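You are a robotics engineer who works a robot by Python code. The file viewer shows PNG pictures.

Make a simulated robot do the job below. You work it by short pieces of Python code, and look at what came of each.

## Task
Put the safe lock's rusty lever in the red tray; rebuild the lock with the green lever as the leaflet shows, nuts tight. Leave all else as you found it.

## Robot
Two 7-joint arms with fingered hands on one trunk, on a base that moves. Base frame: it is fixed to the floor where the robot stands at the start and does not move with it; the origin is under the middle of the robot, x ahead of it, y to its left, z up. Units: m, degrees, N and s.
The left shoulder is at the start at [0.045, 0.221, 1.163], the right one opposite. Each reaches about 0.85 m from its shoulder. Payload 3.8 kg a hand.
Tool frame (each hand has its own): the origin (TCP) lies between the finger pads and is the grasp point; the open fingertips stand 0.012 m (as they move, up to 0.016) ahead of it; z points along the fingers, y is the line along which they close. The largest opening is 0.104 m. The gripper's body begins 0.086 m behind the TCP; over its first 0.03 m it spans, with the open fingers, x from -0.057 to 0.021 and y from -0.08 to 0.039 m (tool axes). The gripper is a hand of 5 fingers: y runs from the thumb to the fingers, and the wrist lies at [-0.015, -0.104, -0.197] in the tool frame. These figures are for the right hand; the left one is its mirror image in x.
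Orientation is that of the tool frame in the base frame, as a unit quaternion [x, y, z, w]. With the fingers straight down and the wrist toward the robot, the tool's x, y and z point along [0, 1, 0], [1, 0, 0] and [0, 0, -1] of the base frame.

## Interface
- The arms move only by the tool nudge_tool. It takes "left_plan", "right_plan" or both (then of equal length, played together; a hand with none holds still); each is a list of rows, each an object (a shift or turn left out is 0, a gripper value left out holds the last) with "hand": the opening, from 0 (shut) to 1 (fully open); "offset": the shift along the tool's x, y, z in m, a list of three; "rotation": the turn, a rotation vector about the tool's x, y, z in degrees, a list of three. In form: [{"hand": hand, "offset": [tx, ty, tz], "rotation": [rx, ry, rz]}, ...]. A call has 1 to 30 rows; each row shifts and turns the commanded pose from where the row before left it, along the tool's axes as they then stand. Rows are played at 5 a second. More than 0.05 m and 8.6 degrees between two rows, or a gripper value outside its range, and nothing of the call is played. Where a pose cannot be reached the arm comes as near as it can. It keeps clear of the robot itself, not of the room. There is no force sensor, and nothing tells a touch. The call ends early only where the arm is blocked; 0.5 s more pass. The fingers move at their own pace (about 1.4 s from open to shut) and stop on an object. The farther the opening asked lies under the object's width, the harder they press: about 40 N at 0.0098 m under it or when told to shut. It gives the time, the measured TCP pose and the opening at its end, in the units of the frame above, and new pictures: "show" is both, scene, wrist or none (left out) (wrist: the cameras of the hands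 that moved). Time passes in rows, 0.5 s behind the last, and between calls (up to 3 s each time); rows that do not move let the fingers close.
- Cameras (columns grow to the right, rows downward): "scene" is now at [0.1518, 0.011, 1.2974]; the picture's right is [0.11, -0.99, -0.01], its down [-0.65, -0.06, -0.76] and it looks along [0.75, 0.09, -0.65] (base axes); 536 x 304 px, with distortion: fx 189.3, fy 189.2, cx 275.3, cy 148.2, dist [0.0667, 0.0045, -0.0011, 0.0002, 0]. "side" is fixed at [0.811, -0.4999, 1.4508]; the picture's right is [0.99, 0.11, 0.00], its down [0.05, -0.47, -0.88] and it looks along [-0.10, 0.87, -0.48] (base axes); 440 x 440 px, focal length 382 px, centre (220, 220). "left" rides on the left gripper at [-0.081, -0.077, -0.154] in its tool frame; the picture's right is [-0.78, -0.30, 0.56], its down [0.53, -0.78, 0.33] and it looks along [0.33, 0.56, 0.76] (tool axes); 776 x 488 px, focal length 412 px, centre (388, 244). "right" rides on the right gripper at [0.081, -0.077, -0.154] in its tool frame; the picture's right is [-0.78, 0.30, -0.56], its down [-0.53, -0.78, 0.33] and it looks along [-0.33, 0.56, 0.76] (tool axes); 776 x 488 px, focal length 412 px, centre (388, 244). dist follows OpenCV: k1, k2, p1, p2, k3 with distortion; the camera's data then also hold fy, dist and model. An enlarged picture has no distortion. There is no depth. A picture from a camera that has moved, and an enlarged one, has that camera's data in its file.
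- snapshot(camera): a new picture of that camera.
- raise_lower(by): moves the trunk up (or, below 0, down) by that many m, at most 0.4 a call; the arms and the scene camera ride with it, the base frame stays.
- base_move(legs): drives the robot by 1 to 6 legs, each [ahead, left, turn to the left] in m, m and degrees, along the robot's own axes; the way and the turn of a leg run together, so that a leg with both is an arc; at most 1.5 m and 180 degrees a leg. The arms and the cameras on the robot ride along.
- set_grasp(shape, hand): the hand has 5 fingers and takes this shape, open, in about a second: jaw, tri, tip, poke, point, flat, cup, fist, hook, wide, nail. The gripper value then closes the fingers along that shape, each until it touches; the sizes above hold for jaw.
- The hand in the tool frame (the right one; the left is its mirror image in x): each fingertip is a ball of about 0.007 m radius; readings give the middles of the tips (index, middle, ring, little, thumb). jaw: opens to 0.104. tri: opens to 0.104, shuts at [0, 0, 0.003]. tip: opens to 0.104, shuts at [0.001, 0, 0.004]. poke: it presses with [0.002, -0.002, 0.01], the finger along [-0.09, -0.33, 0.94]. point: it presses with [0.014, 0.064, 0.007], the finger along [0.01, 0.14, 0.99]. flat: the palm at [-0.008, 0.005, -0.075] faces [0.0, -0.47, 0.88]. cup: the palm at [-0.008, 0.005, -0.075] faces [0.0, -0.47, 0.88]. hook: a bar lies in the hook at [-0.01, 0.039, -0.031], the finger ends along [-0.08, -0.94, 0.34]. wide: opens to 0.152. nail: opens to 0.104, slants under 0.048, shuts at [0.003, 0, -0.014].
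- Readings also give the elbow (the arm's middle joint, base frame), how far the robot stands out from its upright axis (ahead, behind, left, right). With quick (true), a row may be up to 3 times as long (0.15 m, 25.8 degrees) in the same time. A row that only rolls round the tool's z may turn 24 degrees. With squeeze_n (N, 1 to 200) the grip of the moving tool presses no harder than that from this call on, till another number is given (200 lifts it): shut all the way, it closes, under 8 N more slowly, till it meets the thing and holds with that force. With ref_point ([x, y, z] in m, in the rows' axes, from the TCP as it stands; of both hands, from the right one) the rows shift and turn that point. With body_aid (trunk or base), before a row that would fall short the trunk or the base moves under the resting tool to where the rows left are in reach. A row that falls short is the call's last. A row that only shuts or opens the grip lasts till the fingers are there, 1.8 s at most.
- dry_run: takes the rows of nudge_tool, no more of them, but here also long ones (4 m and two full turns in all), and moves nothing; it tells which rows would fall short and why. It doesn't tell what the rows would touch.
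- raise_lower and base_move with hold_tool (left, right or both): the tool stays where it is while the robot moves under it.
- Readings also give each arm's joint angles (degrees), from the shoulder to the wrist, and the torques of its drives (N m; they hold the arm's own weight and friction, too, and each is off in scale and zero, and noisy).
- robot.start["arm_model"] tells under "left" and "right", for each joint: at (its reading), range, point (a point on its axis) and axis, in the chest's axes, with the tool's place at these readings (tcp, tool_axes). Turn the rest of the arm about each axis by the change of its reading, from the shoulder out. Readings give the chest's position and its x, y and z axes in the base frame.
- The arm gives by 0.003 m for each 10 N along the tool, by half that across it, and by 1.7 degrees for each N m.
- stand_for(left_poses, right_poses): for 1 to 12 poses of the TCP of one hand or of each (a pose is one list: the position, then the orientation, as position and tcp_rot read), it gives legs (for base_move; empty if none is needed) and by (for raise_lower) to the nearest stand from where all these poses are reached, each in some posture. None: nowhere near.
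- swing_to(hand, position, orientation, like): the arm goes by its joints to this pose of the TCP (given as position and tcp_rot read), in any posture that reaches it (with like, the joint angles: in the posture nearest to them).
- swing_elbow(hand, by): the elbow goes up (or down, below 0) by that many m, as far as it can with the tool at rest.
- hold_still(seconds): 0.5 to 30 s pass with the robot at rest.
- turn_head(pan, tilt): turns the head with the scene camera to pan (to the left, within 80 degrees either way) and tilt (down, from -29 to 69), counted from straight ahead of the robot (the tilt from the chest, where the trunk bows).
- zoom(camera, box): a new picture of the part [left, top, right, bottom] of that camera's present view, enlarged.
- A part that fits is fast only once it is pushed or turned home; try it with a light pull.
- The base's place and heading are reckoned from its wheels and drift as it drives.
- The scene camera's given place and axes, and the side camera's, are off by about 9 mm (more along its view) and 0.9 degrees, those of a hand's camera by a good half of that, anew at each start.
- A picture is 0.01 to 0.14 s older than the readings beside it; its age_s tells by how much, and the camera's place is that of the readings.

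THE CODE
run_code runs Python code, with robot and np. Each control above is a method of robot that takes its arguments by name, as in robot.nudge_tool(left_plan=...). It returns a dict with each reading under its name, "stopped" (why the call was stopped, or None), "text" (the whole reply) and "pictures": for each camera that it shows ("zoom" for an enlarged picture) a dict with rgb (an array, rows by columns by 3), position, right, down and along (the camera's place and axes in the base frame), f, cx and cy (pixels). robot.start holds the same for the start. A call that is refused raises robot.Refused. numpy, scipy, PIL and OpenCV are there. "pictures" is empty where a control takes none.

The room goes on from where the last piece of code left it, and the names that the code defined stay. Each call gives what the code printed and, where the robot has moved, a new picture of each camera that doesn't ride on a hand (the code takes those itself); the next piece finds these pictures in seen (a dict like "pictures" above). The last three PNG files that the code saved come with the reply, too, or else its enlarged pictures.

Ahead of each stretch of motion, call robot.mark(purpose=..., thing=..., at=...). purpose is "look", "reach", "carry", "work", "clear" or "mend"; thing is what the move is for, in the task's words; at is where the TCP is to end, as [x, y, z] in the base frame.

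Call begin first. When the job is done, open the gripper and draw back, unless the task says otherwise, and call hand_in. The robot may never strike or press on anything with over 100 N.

Request:
begin()

```text
The code runs in /workdir/runs/start0.
time: 0.0
left_position: [0.4742, 0.2855, 1.0642]
left_tcp_rot: [0.707, 0.707, 0.0, 0.0]
left_gripper_width: 0.1038
left_shape: jaw
left_fingertips: [[-0.0052, 0.0583, 0.003], [0.011, 0.0591, 0.0041], [0.0278, 0.0602, -0.0003], [0.0429, 0.0575, -0.0192], [-0.0003, -0.0594, 0.0024]]
left_joint angles: [43.3, 36.9, -0.6, 123.3, 41.4, -114.9, 21.8]
left_joint torques: [12.05, 4.54, 5.05, 2.45, -0.33, 0.66, 0.18]
left_elbow: [0.2046, 0.3971, 0.9944]
right_position: [0.4483, -0.1355, 0.9694]
right_tcp_rot: [0.707, 0.707, 0.0, 0.0]
right_gripper_width: 0.1037
right_shape: jaw
right_fingertips: [[0.0062, 0.0576, 0.0026], [-0.0107, 0.0595, 0.0045], [-0.0281, 0.0585, 0.0001], [-0.0428, 0.0571, -0.0187], [-0.0005, -0.0586, 0.0018]]
right_joint angles: [28.2, 8.2, -17.0, 132.2, 3.2, -114.6, 19.9]
right_joint torques: [7.56, 0.0, 3.11, 5.45, -0.46, 1.21, 0.09]
right_elbow: [0.174, -0.2552, 0.9044]
trunk travel left (down, up): [-0.24, 0.216]
robot x, y, heading: [-0.0017, -0.0024, -0.1]
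stands out: [0.55, 0.316, 0.471, 0.315]
chest position: [0.0067, 0.0, 1.168]
chest axes: [[0.9923, 0.0, -0.1235], [0.0, 1.0, -0.0001], [0.1235, 0.0001, 0.9923]]
head pan, tilt: [6.3, 33.9]
at 0 s; pictures: scene, side
```

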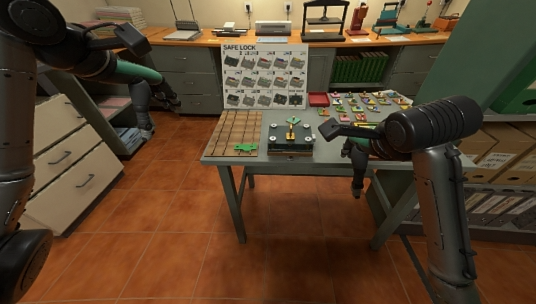

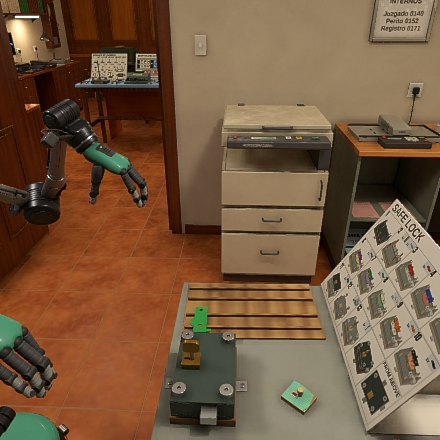

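```python
from PIL import Image
import numpy as np, cv2, json
def sv(p,name):
    Image.fromarray(np.asarray(p['rgb']).astype(np.uint8)).save(name)
print(robot.start.keys())
print(robot.start['arm_model'])
def z(cam,box,name):
    r=robot.zoom(camera=cam,box=box)
    p=r['pictures']['zoom']; sv(p,name); print(name,p['rgb'].shape,{k:v for k,v in p.items() if k!='rgb'}); return p
a=z('scene',[215,38,315,115],'a.png')
b=z('scene',[195,95,335,170],'b.png')
c=z('side',[150,275,340,440],'c.png')
```

```text
dict_keys(['stopped', 'text', 'time', 'left_position', 'left_tcp_rot', 'left_gripper_width', 'left_shape', 'left_fingertips', 'left_joint angles', 'left_joint torques', 'left_elbow', 'right_position', 'right_tcp_rot', 'right_gripper_width', 'right_shape', 'right_fingertips', 'right_joint angles', 'right_joint torques', 'right_elbow', 'trunk travel left (down, up)', 'robot x, y, heading', 'stands out', 'chest position', 'chest axes', 'head pan, tilt', 'pictures', 'arm_model'])
{'left': {'at': [43.26, 36.86, -0.64, 123.29, 41.39, -114.93, 21.8], 'range': [[-66.0, 170.0], [-23.0, 147.0], [-147.0, 147.0], [2.0, 144.0], [-164.0, 164.0], [-115.0, 115.0], [-172.0, 172.0]], 'point': [[0.0397, 0.152, 0.0002], [0.0397, 0.221, 0.0002], [0.0878, 0.2736, -0.0508], [0.2216, 0.3959, -0.1497], [0.2797, 0.3753, -0.0598], [0.3491, 0.3002, 0.1384], [0.3874, 0.3002, 0.0989]], 'axis': [[0.0, -1.0, -0.0001], [0.7281, 0.0, 0.6855], [-0.5485, -0.5998, 0.5826], [0.403, -0.8001, -0.4444], [-0.3113, 0.3368, -0.8886], [-0.2666, -0.9285, -0.2585], [-0.6959, -0.0001, 0.7182]], 'slides': [False, False, False, False, False, False, False], 'tcp': [0.4771, 0.2852, -0.0445], 'tool_axes': [[-0.0001, 1.0, 0.0001], [0.9923, 0.0001, 0.1236], [0.1236, 0.0001, -0.9923]]}, 'right': {'at': [28.23, 8.17, -16.95, 132.18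, 3.21, -114.6, 19.89], 'range': [[-66.0, 170.0], [-23.0, 147.0], [-147.0, 147.0], [2.0, 144.0], [-164.0, 164.0], [-115.0, 115.0], [-172.0, 172.0]], 'point': [[0.0397, -0.1521, 0.0002], [0.0397, -0.2212, 0.0002], [0.0808, -0.2336, -0.0762], [0.202, -0.2541, -0.2421], [0.2634, -0.219, -0.1592], [0.3358, -0.1501, 0.0402], [0.3741, -0.1501, 0.0007]], 'axis': [[0.0, -1.0, -0.0001], [-0.881, 0.0, -0.4732], [0.4684, -0.142, -0.8721], [0.1926, -0.9469, 0.2576], [0.3245, 0.3092, 0.8939], [0.2442, -0.9404, 0.2366], [0.6958, 0.0, -0.7182]], 'slides': [False, False, False, False, False, False, False], 'tcp': [0.4638, -0.1351, -0.1426], 'tool_axes': [[0.0001, 1.0, 0.0], [0.9923, -0.0001, 0.1235], [0.1235, 0.0, -0.9923]]}}
a.png (306, 536, 3) {'position': array([0.1518, 0.011 , 1.2974]), 'right': array([ 0.1085, -0.994 , -0.0134]), 'down': array([-0.6521, -0.061 , -0.7557]), 'along': array([ 0.7503,  0.0907, -0.6548]), 'f': 775.3, 'cx': 309.5, 'cy': 440.9, 'age_s': 0.041}
b.png (306, 536, 3) {'position': array([0.1518, 0.011 , 1.2974]), 'right': array([ 0.1085, -0.994 , -0.0134]), 'down': array([-0.6521, -0.061 , -0.7557]), 'along': array([ 0.7503,  0.0907, -0.6548]), 'f': 732.0, 'cx': 306.7, 'cy': 213.2, 'age_s': 0.041}
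c.png (440, 440, 3) {'position': array([ 0.811 , -0.4999,  1.4508]), 'right': array([0.9939, 0.1099, 0.    ]), 'down': array([ 0.0523, -0.473 , -0.8795]), 'along': array([-0.0966,  0.8742, -0.4759]), 'f': 884.0, 'cx': 162.1, 'cy': -69.5, 'age_s': 0.038}
at 0 s; pictures: a.png, b.png, c.png
```

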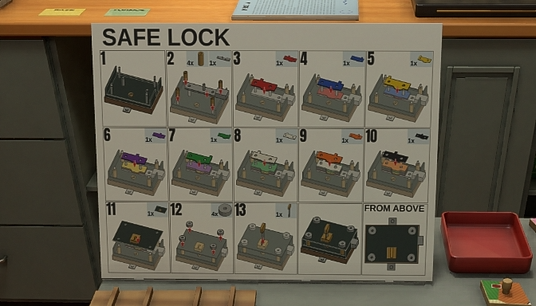

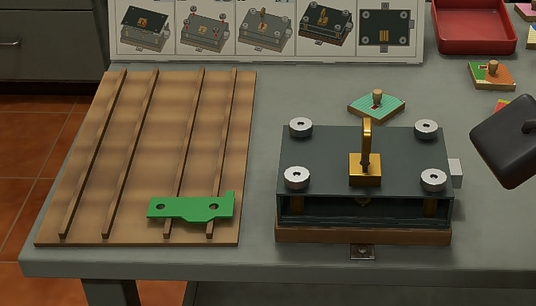

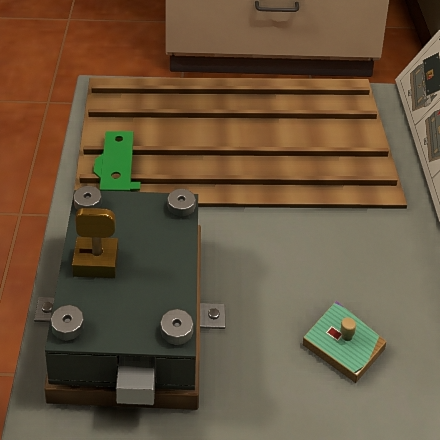

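```python
def zz(cam,box,scale=2):
    r=robot.zoom(camera=cam,box=box)
    return r['pictures']['zoom']
def up(p,s=2):
    im=np.asarray(p['rgb']).astype(np.uint8)
    return cv2.resize(im,None,fx=s,fy=s,interpolation=cv2.INTER_CUBIC)
ims=[]
for k,box in enumerate([[220,48,274,80],[260,48,314,80],[220,66,274,98],[260,66,314,98],[220,84,274,116],[260,84,314,116]]):
    p=zz('scene',box); ims.append(up(p,2)); print(p['f'])
for k in range(3):
    Image.fromarray(np.vstack(ims[2*k:2*k+2])).save(f'l{k}.png')
```

```text
1864.9
1874.3
1841.7
1855.6
1828.1
1832.6
at 0 s; pictures: l0.png, l1.png, l2.png
```

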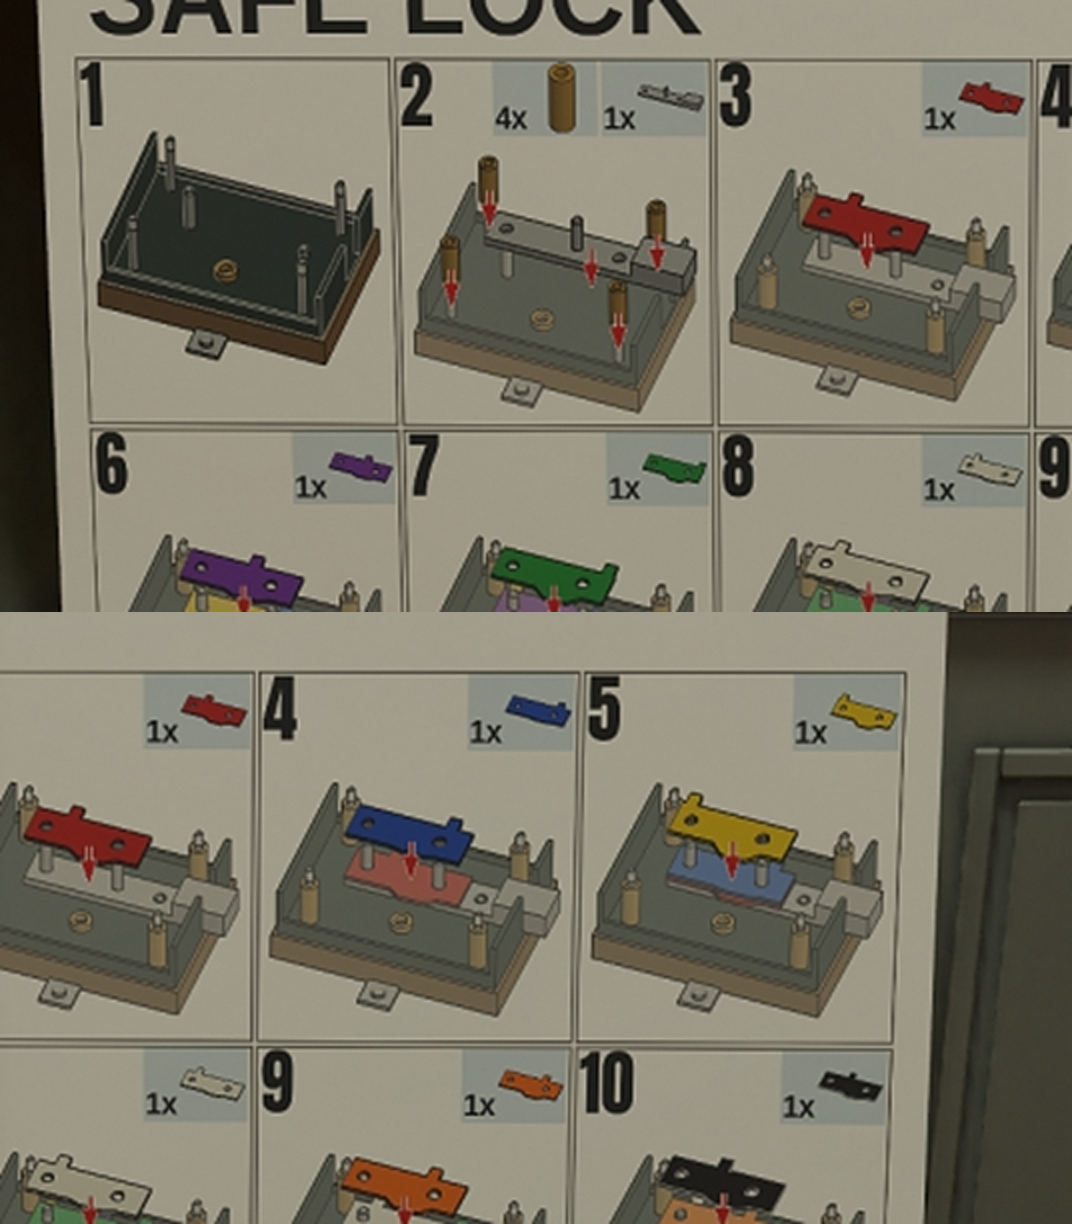

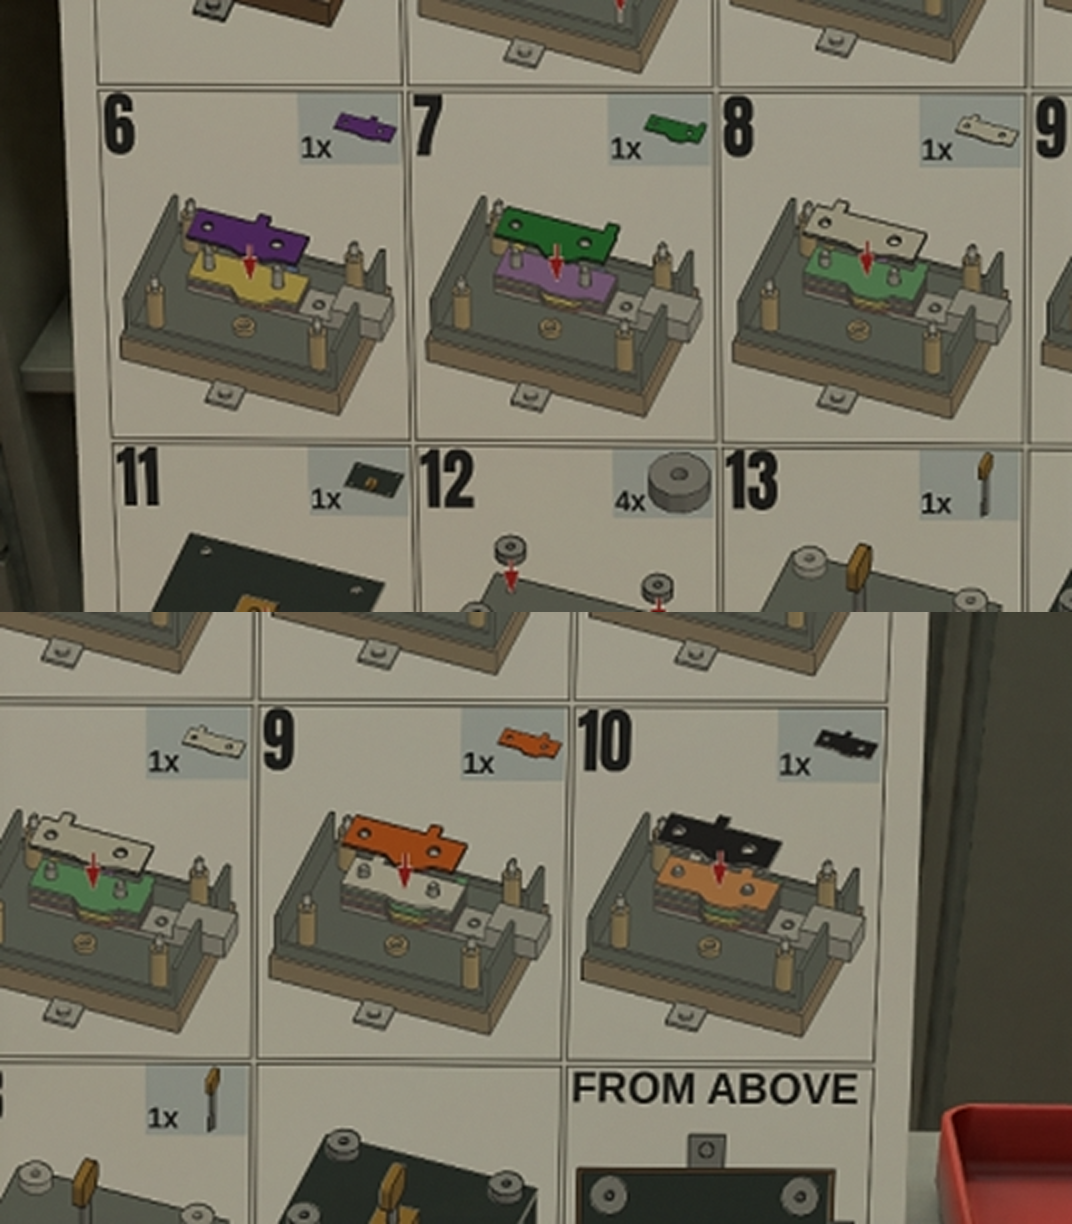

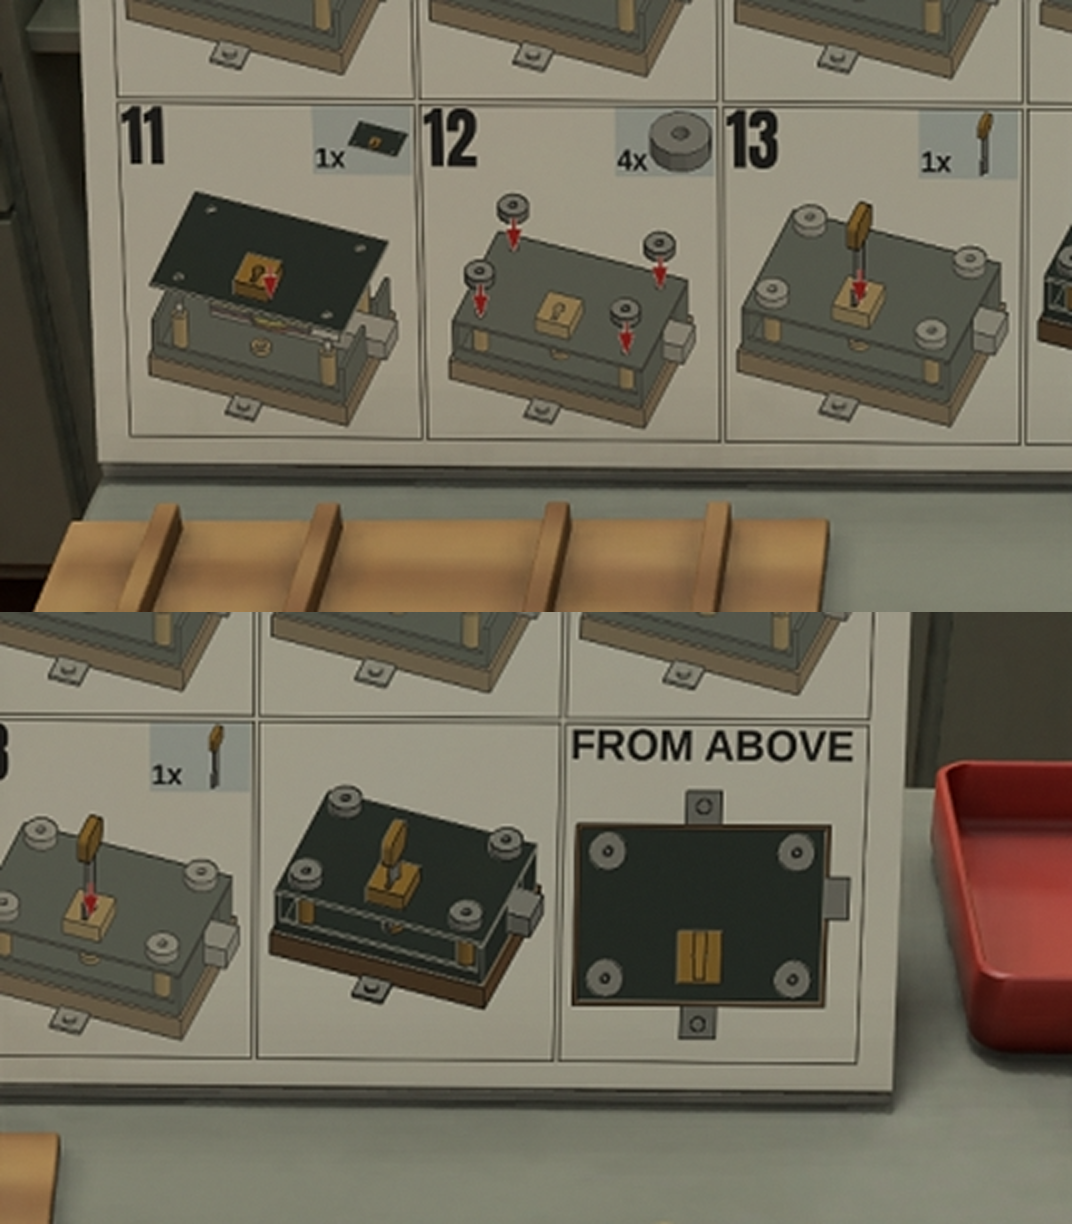

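```python
P={}
P['s1']=zz('scene',[260,112,324,164]); Image.fromarray(up(P['s1'],2)).save('a.png')
P['d1']=zz('side',[160,322,250,432]); Image.fromarray(up(P['d1'],2.5)).save('b.png')
P['s2']=zz('scene',[296,80,420,150]); Image.fromarray(up(P['s2'],2)).save('c.png')
for k in P: print(k,{a:b for a,b in P[k].items() if a!='rgb'})
```

```text
s1 {'position': array([0.1518, 0.011 , 1.2974]), 'right': array([ 0.1085, -0.994 , -0.0134]), 'down': array([-0.6521, -0.061 , -0.7557]), 'along': array([ 0.7503,  0.0907, -0.6548]), 'f': 1116.7, 'cx': 170.0, 'cy': 212.9, 'age_s': 0.041}
d1 {'position': array([ 0.811 , -0.4999,  1.4508]), 'right': array([0.9939, 0.1099, 0.    ]), 'down': array([ 0.0523, -0.473 , -0.8795]), 'along': array([-0.0966,  0.8742, -0.4759]), 'f': 1526.8, 'cx': 280.0, 'cy': -408.0, 'age_s': 0.038}
s2 {'position': array([0.1518, 0.011 , 1.2974]), 'right': array([ 0.1085, -0.994 , -0.0134]), 'down': array([-0.6521, -0.061 , -0.7557]), 'along': array([ 0.7503,  0.0907, -0.6548]), 'f': 835.7, 'cx': -85.0, 'cy': 297.9, 'age_s': 0.041}
at 0 s; pictures: a.png, b.png, c.png
```

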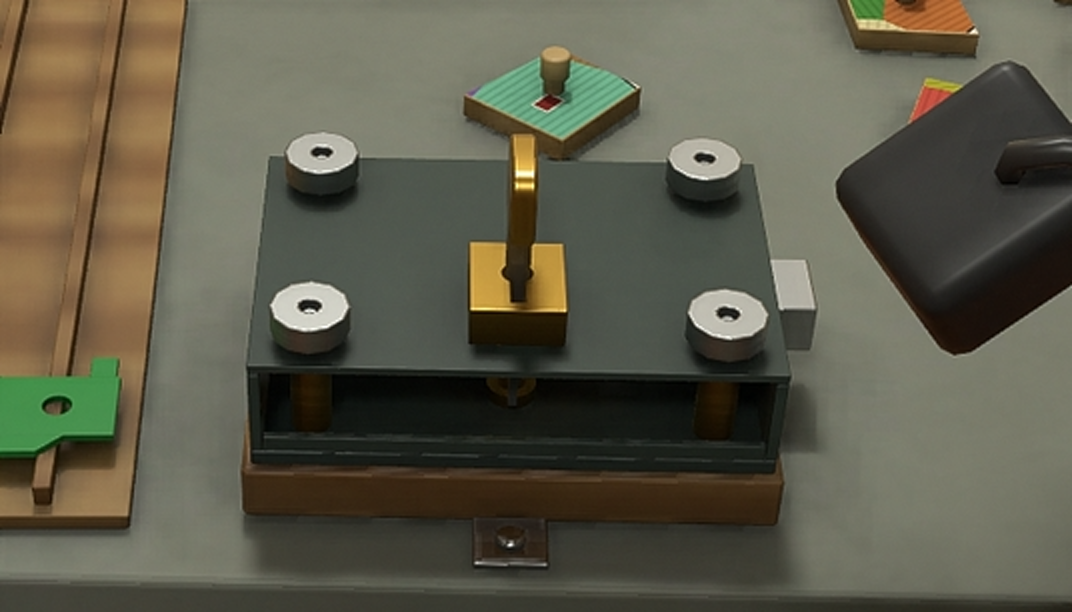

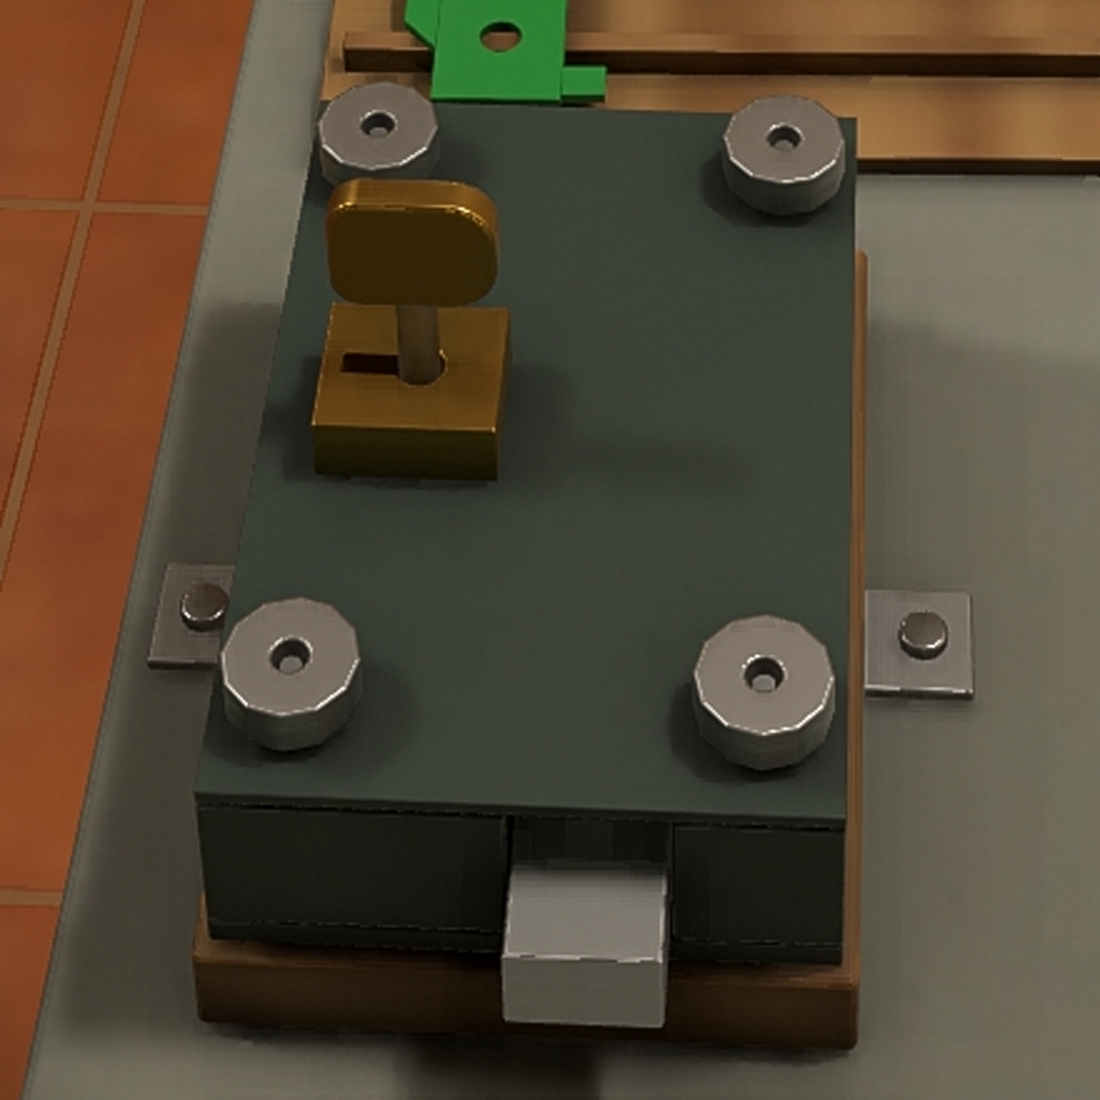

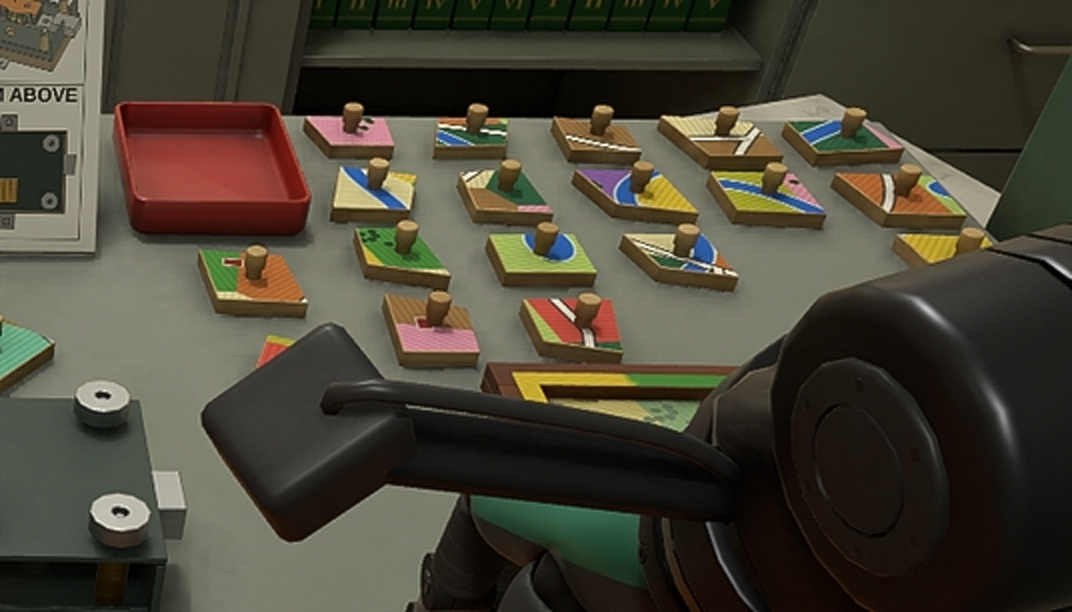

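```python
from scipy.spatial.transform import Rotation as Rot
np.set_printoptions(precision=4,suppress=True,linewidth=150)
def ray(p,u,v,s=1):
    # u,v in picture upscaled by s
    u=(u+0.5)/s-0.5; v=(v+0.5)/s-0.5
    d=np.array(p['along'])+np.array(p['right'])*(u-p['cx'])/p['f']+np.array(p['down'])*(v-p['cy'])/p['f']
    return np.array(p['position'],float),d/np.linalg.norm(d)
def tri(rays):
    A=np.zeros((3,3));b=np.zeros(3)
    for o,d in rays:
        M=np.eye(3)-np.outer(d,d);A+=M;b+=M@o
    x=np.linalg.solve(A,b)
    return x,[float(np.linalg.norm(np.cross(x-o,d))) for o,d in rays]
def onz(r,z):
    o,d=r; return o+d*(z-o[2])/d[2]
def proj(p,X,s=1):
    d=np.array(X)-np.array(p['position']); zc=d@np.array(p['along'])
    u=p['cx']+p['f']*(d@np.array(p['right']))/zc; v=p['cy']+p['f']*(d@np.array(p['down']))/zc
    return np.array([(u+0.5)*s-0.5,(v+0.5)*s-0.5])
pts={'nNL':((310,304),(378,124)),'nFL':((322,151),(784,136)),'nNR':((727,313),(291,655)),'nFR':((704,157),(763,673)),
'covNR':((789,376),(195,793)),'covFR':((753,165),(845,820)),'covFL':((269,157),(857,118)),'escNR':((566,309),(312,424)),'escFR':((565,244),(497,429)),'screwN':((510,535),(205,603)),'baseNRb':((778,524),(201,1021)),'boltTN':((815,308),(503,955))}
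for k,(a,b) in pts.items():
    print(k,*tri([ray(P['s1'],*a,2),ray(P['d1'],*b,2.5)]))
for h in ['left','right']:
    r=robot.snapshot(camera=h); p=r['pictures'][h]; P[h+'0']=p; sv(p,h+'.png'); print({a:b for a,b in p.items() if a!='rgb'})
```

```text
nNL [0.6843 0.0779 0.8727] [0.009463511176195838, 0.009463511176195833]
nFL [0.7677 0.0841 0.8724] [0.009334354910872785, 0.009334354910872955]
nNR [ 0.6931 -0.0494  0.872 ] [0.00947885502805021, 0.00947885502805021]
nFR [ 0.7764 -0.0434  0.872 ] [0.009664131716540082, 0.009664131716540196]
covNR [ 0.6799 -0.0692  0.8596] [0.00966992901252901, 0.009669929012529051]
covFR [ 0.7926 -0.0614  0.8591] [0.00958573202775947, 0.009585732027759555]
covFL [0.7816 0.1042 0.8592] [0.009515199091169458, 0.009515199091169229]
escNR [ 0.687  -0.0005  0.8744] [0.00972383425455311, 0.00972383425455316]
escFR [0.7214 0.0015 0.8741] [0.008933727731429402, 0.008933727731429586]
screwN [0.6595 0.0122 0.8047] [0.009829633785304484, 0.009829633785304343]
baseNRb [ 0.6781 -0.0726  0.8003] [0.009512111610329879, 0.00951211161032982]
boltTN [ 0.7359 -0.082   0.843 ] [0.009858369239063955, 0.00985836923906394]
{'position': array([0.398 , 0.2039, 1.2184]), 'right': array([-0.2955, -0.7763, -0.5569]), 'down': array([-0.7761,  0.5349, -0.3338]), 'along': array([ 0.557 ,  0.3336, -0.7606]), 'f': 412.4, 'cx': 388.0, 'cy': 244.0, 'age_s': 0.044}
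{'position': array([ 0.3724, -0.0536,  1.1234]), 'right': array([ 0.2969, -0.776 ,  0.5566]), 'down': array([-0.7772, -0.5349, -0.3313]), 'along': array([ 0.5548, -0.3342, -0.762 ]), 'f': 412.4, 'cx': 388.0, 'cy': 244.0, 'age_s': 0.033}
at 0 s; pictures: left.png, right.png
```

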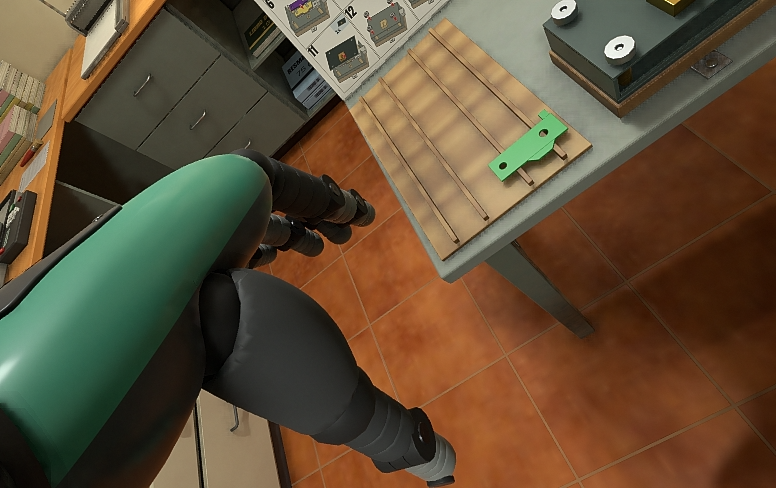

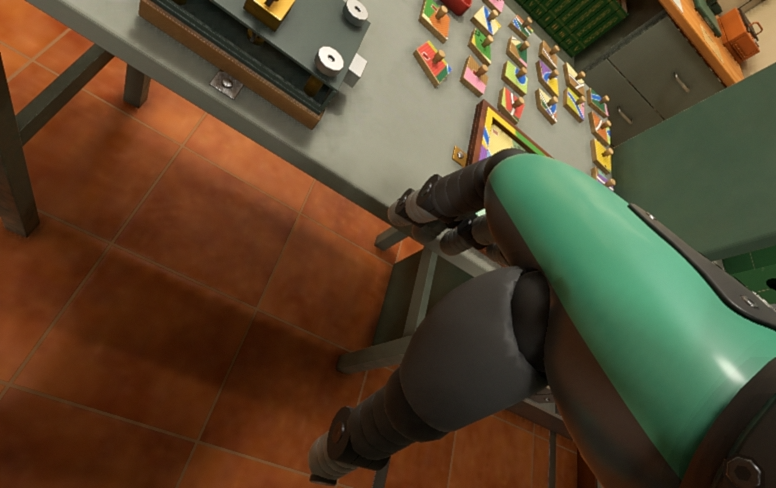

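```python
P['l1']=zz('left',[470,0,750,176]); Image.fromarray(up(P['l1'],1.5)).save('a.png')
P['r1']=zz('right',[130,0,400,170]); Image.fromarray(up(P['r1'],1.5)).save('b.png')
P['d2']=zz('side',[170,270,340,440]); Image.fromarray(up(P['d2'],2.5)).save('c.png')
for k in ['l1','r1','d2']: print(k,P[k]['rgb'].shape,{a:b for a,b in P[k].items() if a!='rgb'})
```

```text
l1 (488, 776, 3) {'position': array([0.398 , 0.2039, 1.2184]), 'right': array([-0.2955, -0.7763, -0.5569]), 'down': array([-0.7761,  0.5349, -0.3338]), 'along': array([ 0.557 ,  0.3336, -0.7606]), 'f': 1142.9, 'cx': -227.3, 'cy': 676.2, 'age_s': 0.044}
r1 (488, 776, 3) {'position': array([ 0.3724, -0.0536,  1.1234]), 'right': array([ 0.2969, -0.776 ,  0.5566]), 'down': array([-0.7772, -0.5349, -0.3313]), 'along': array([ 0.5548, -0.3342, -0.762 ]), 'f': 1183.8, 'cx': 741.1, 'cy': 700.4, 'age_s': 0.033}
d2 (440, 440, 3) {'position': array([ 0.811 , -0.4999,  1.4508]), 'right': array([0.9939, 0.1099, 0.    ]), 'down': array([ 0.0523, -0.473 , -0.8795]), 'along': array([-0.0966,  0.8742, -0.4759]), 'f': 987.9, 'cx': 129.4, 'cy': -129.4, 'age_s': 0.038}
at 0 s; pictures: a.png, b.png, c.png
```

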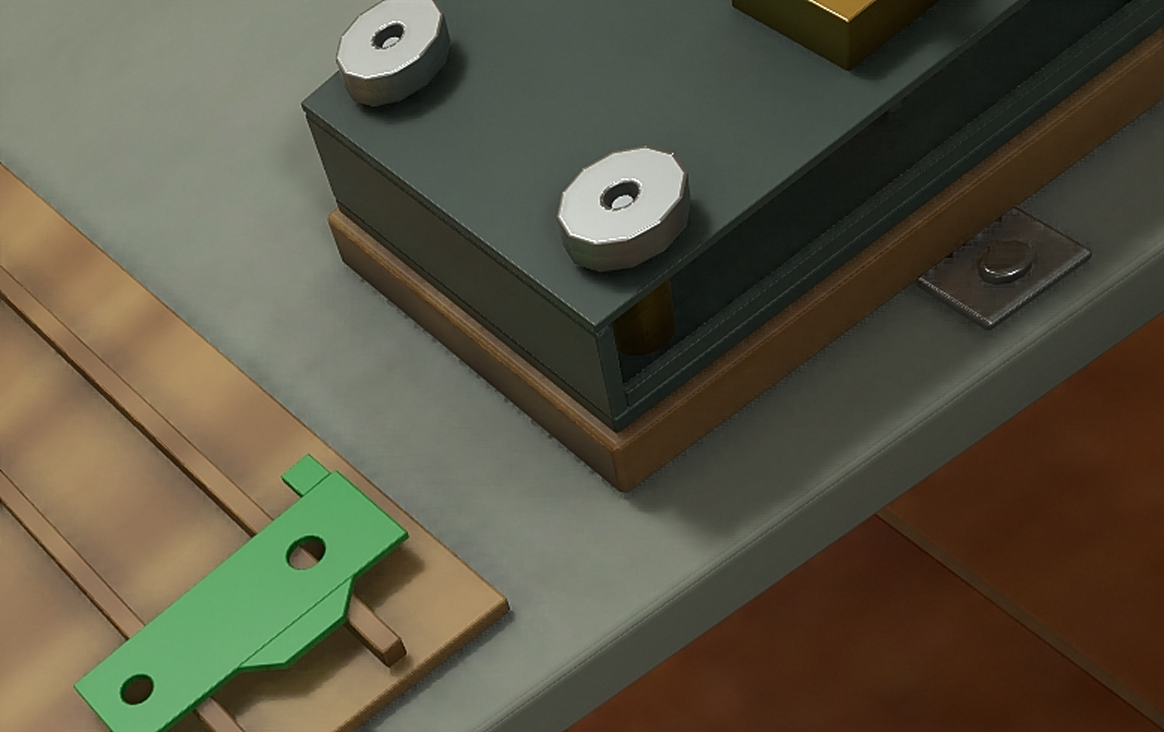

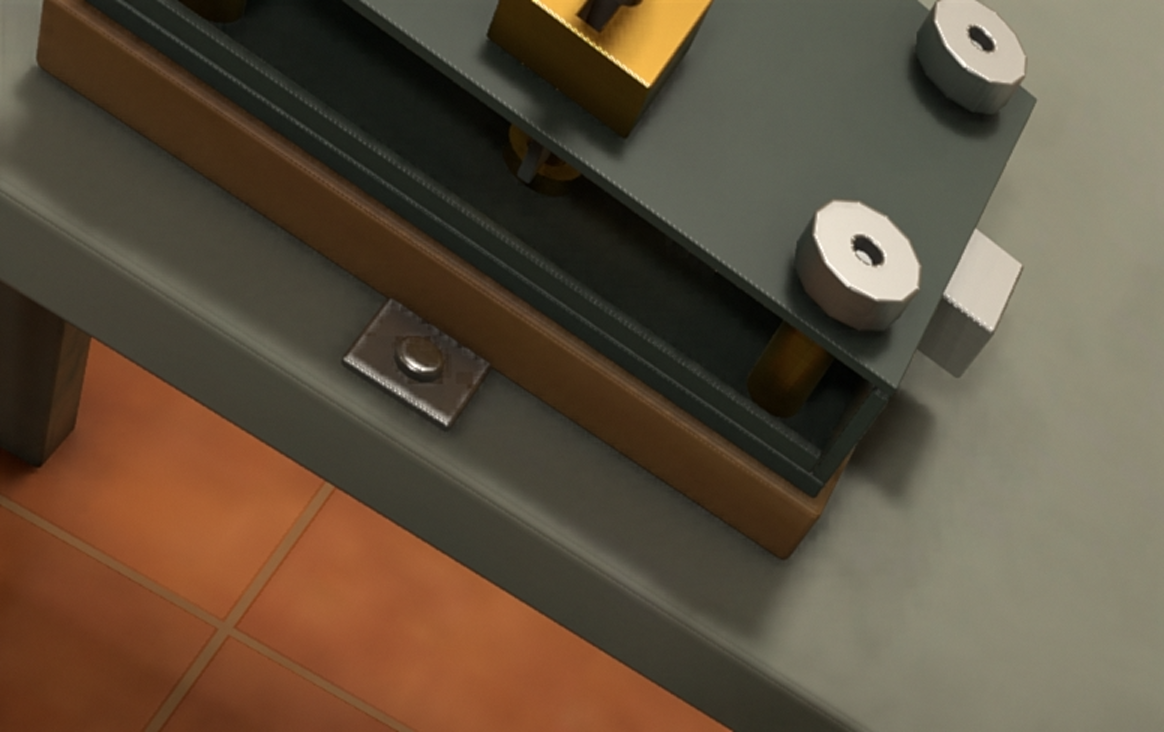

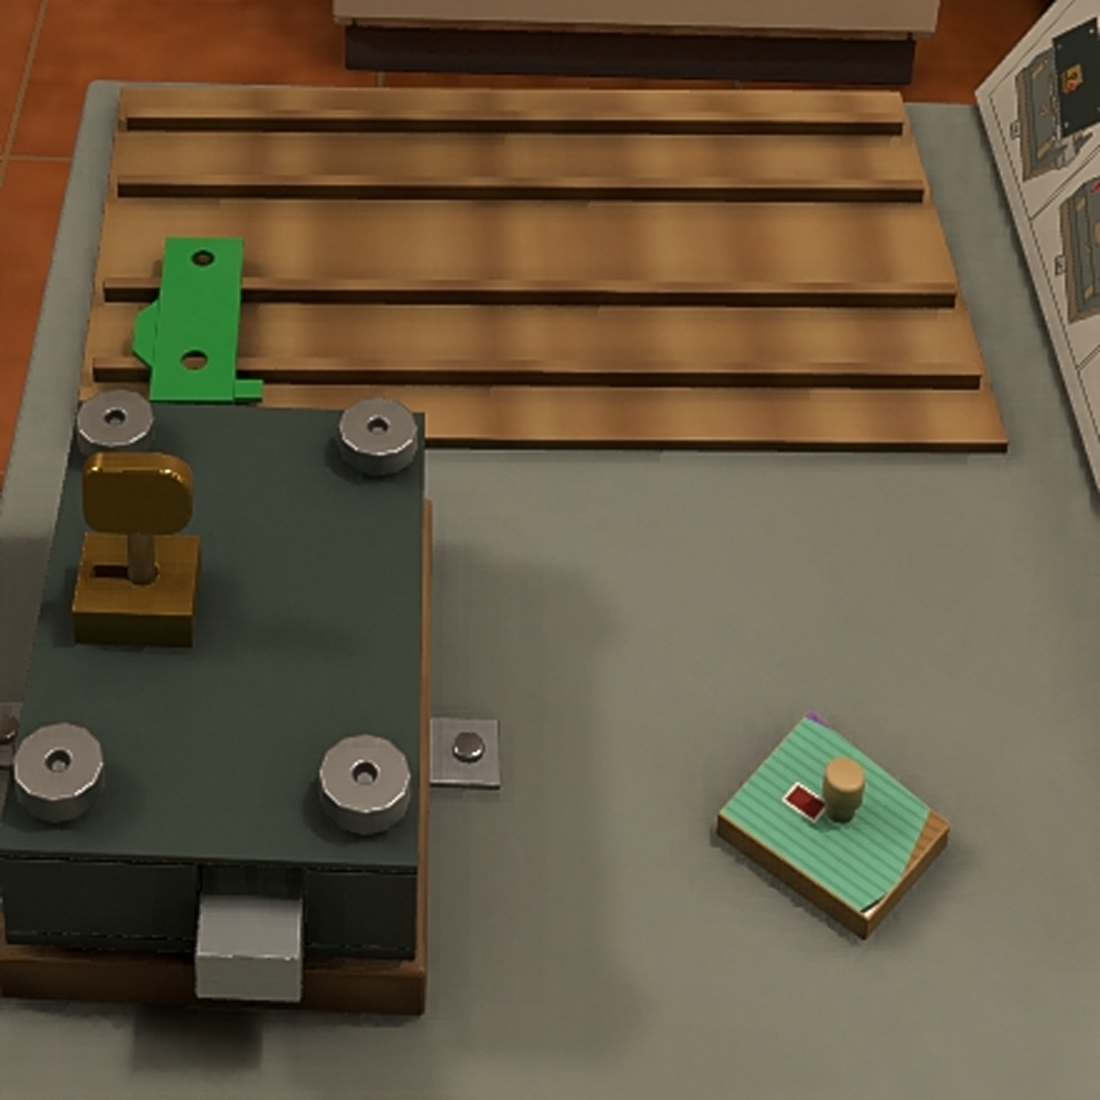

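```python
P['s3']=zz('scene',[192,104,292,166]); Image.fromarray(up(P['s3'],2)).save('a.png')
P['s4']=zz('scene',[270,86,370,160]); Image.fromarray(up(P['s4'],2)).save('b.png')
P['l2']=zz('left',[340,10,620,290]); Image.fromarray(up(P['l2'],2)).save('c.png')
for k in ['s3','s4','l2']: print(k,P[k]['rgb'].shape,{a:b for a,b in P[k].items() if a!='rgb'})
```

```text
s3 (306, 536, 3) {'position': array([0.1518, 0.011 , 1.2974]), 'right': array([ 0.1085, -0.994 , -0.0134]), 'down': array([-0.6521, -0.061 , -0.7557]), 'along': array([ 0.7503,  0.0907, -0.6548]), 'f': 938.3, 'cx': 430.4, 'cy': 218.0, 'age_s': 0.041}
s4 (306, 536, 3) {'position': array([0.1518, 0.011 , 1.2974]), 'right': array([ 0.1085, -0.994 , -0.0134]), 'down': array([-0.6521, -0.061 , -0.7557]), 'along': array([ 0.7503,  0.0907, -0.6548]), 'f': 788.4, 'cx': 85.1, 'cy': 256.9, 'age_s': 0.041}
l2 (488, 776, 3) {'position': array([0.398 , 0.2039, 1.2184]), 'right': array([-0.2955, -0.7763, -0.5569]), 'down': array([-0.7761,  0.5349, -0.3338]), 'along': array([ 0.557 ,  0.3336, -0.7606]), 'f': 718.7, 'cx': 227.7, 'cy': 407.8, 'age_s': 0.044}
at 0 s; pictures: a.png, b.png, c.png
```

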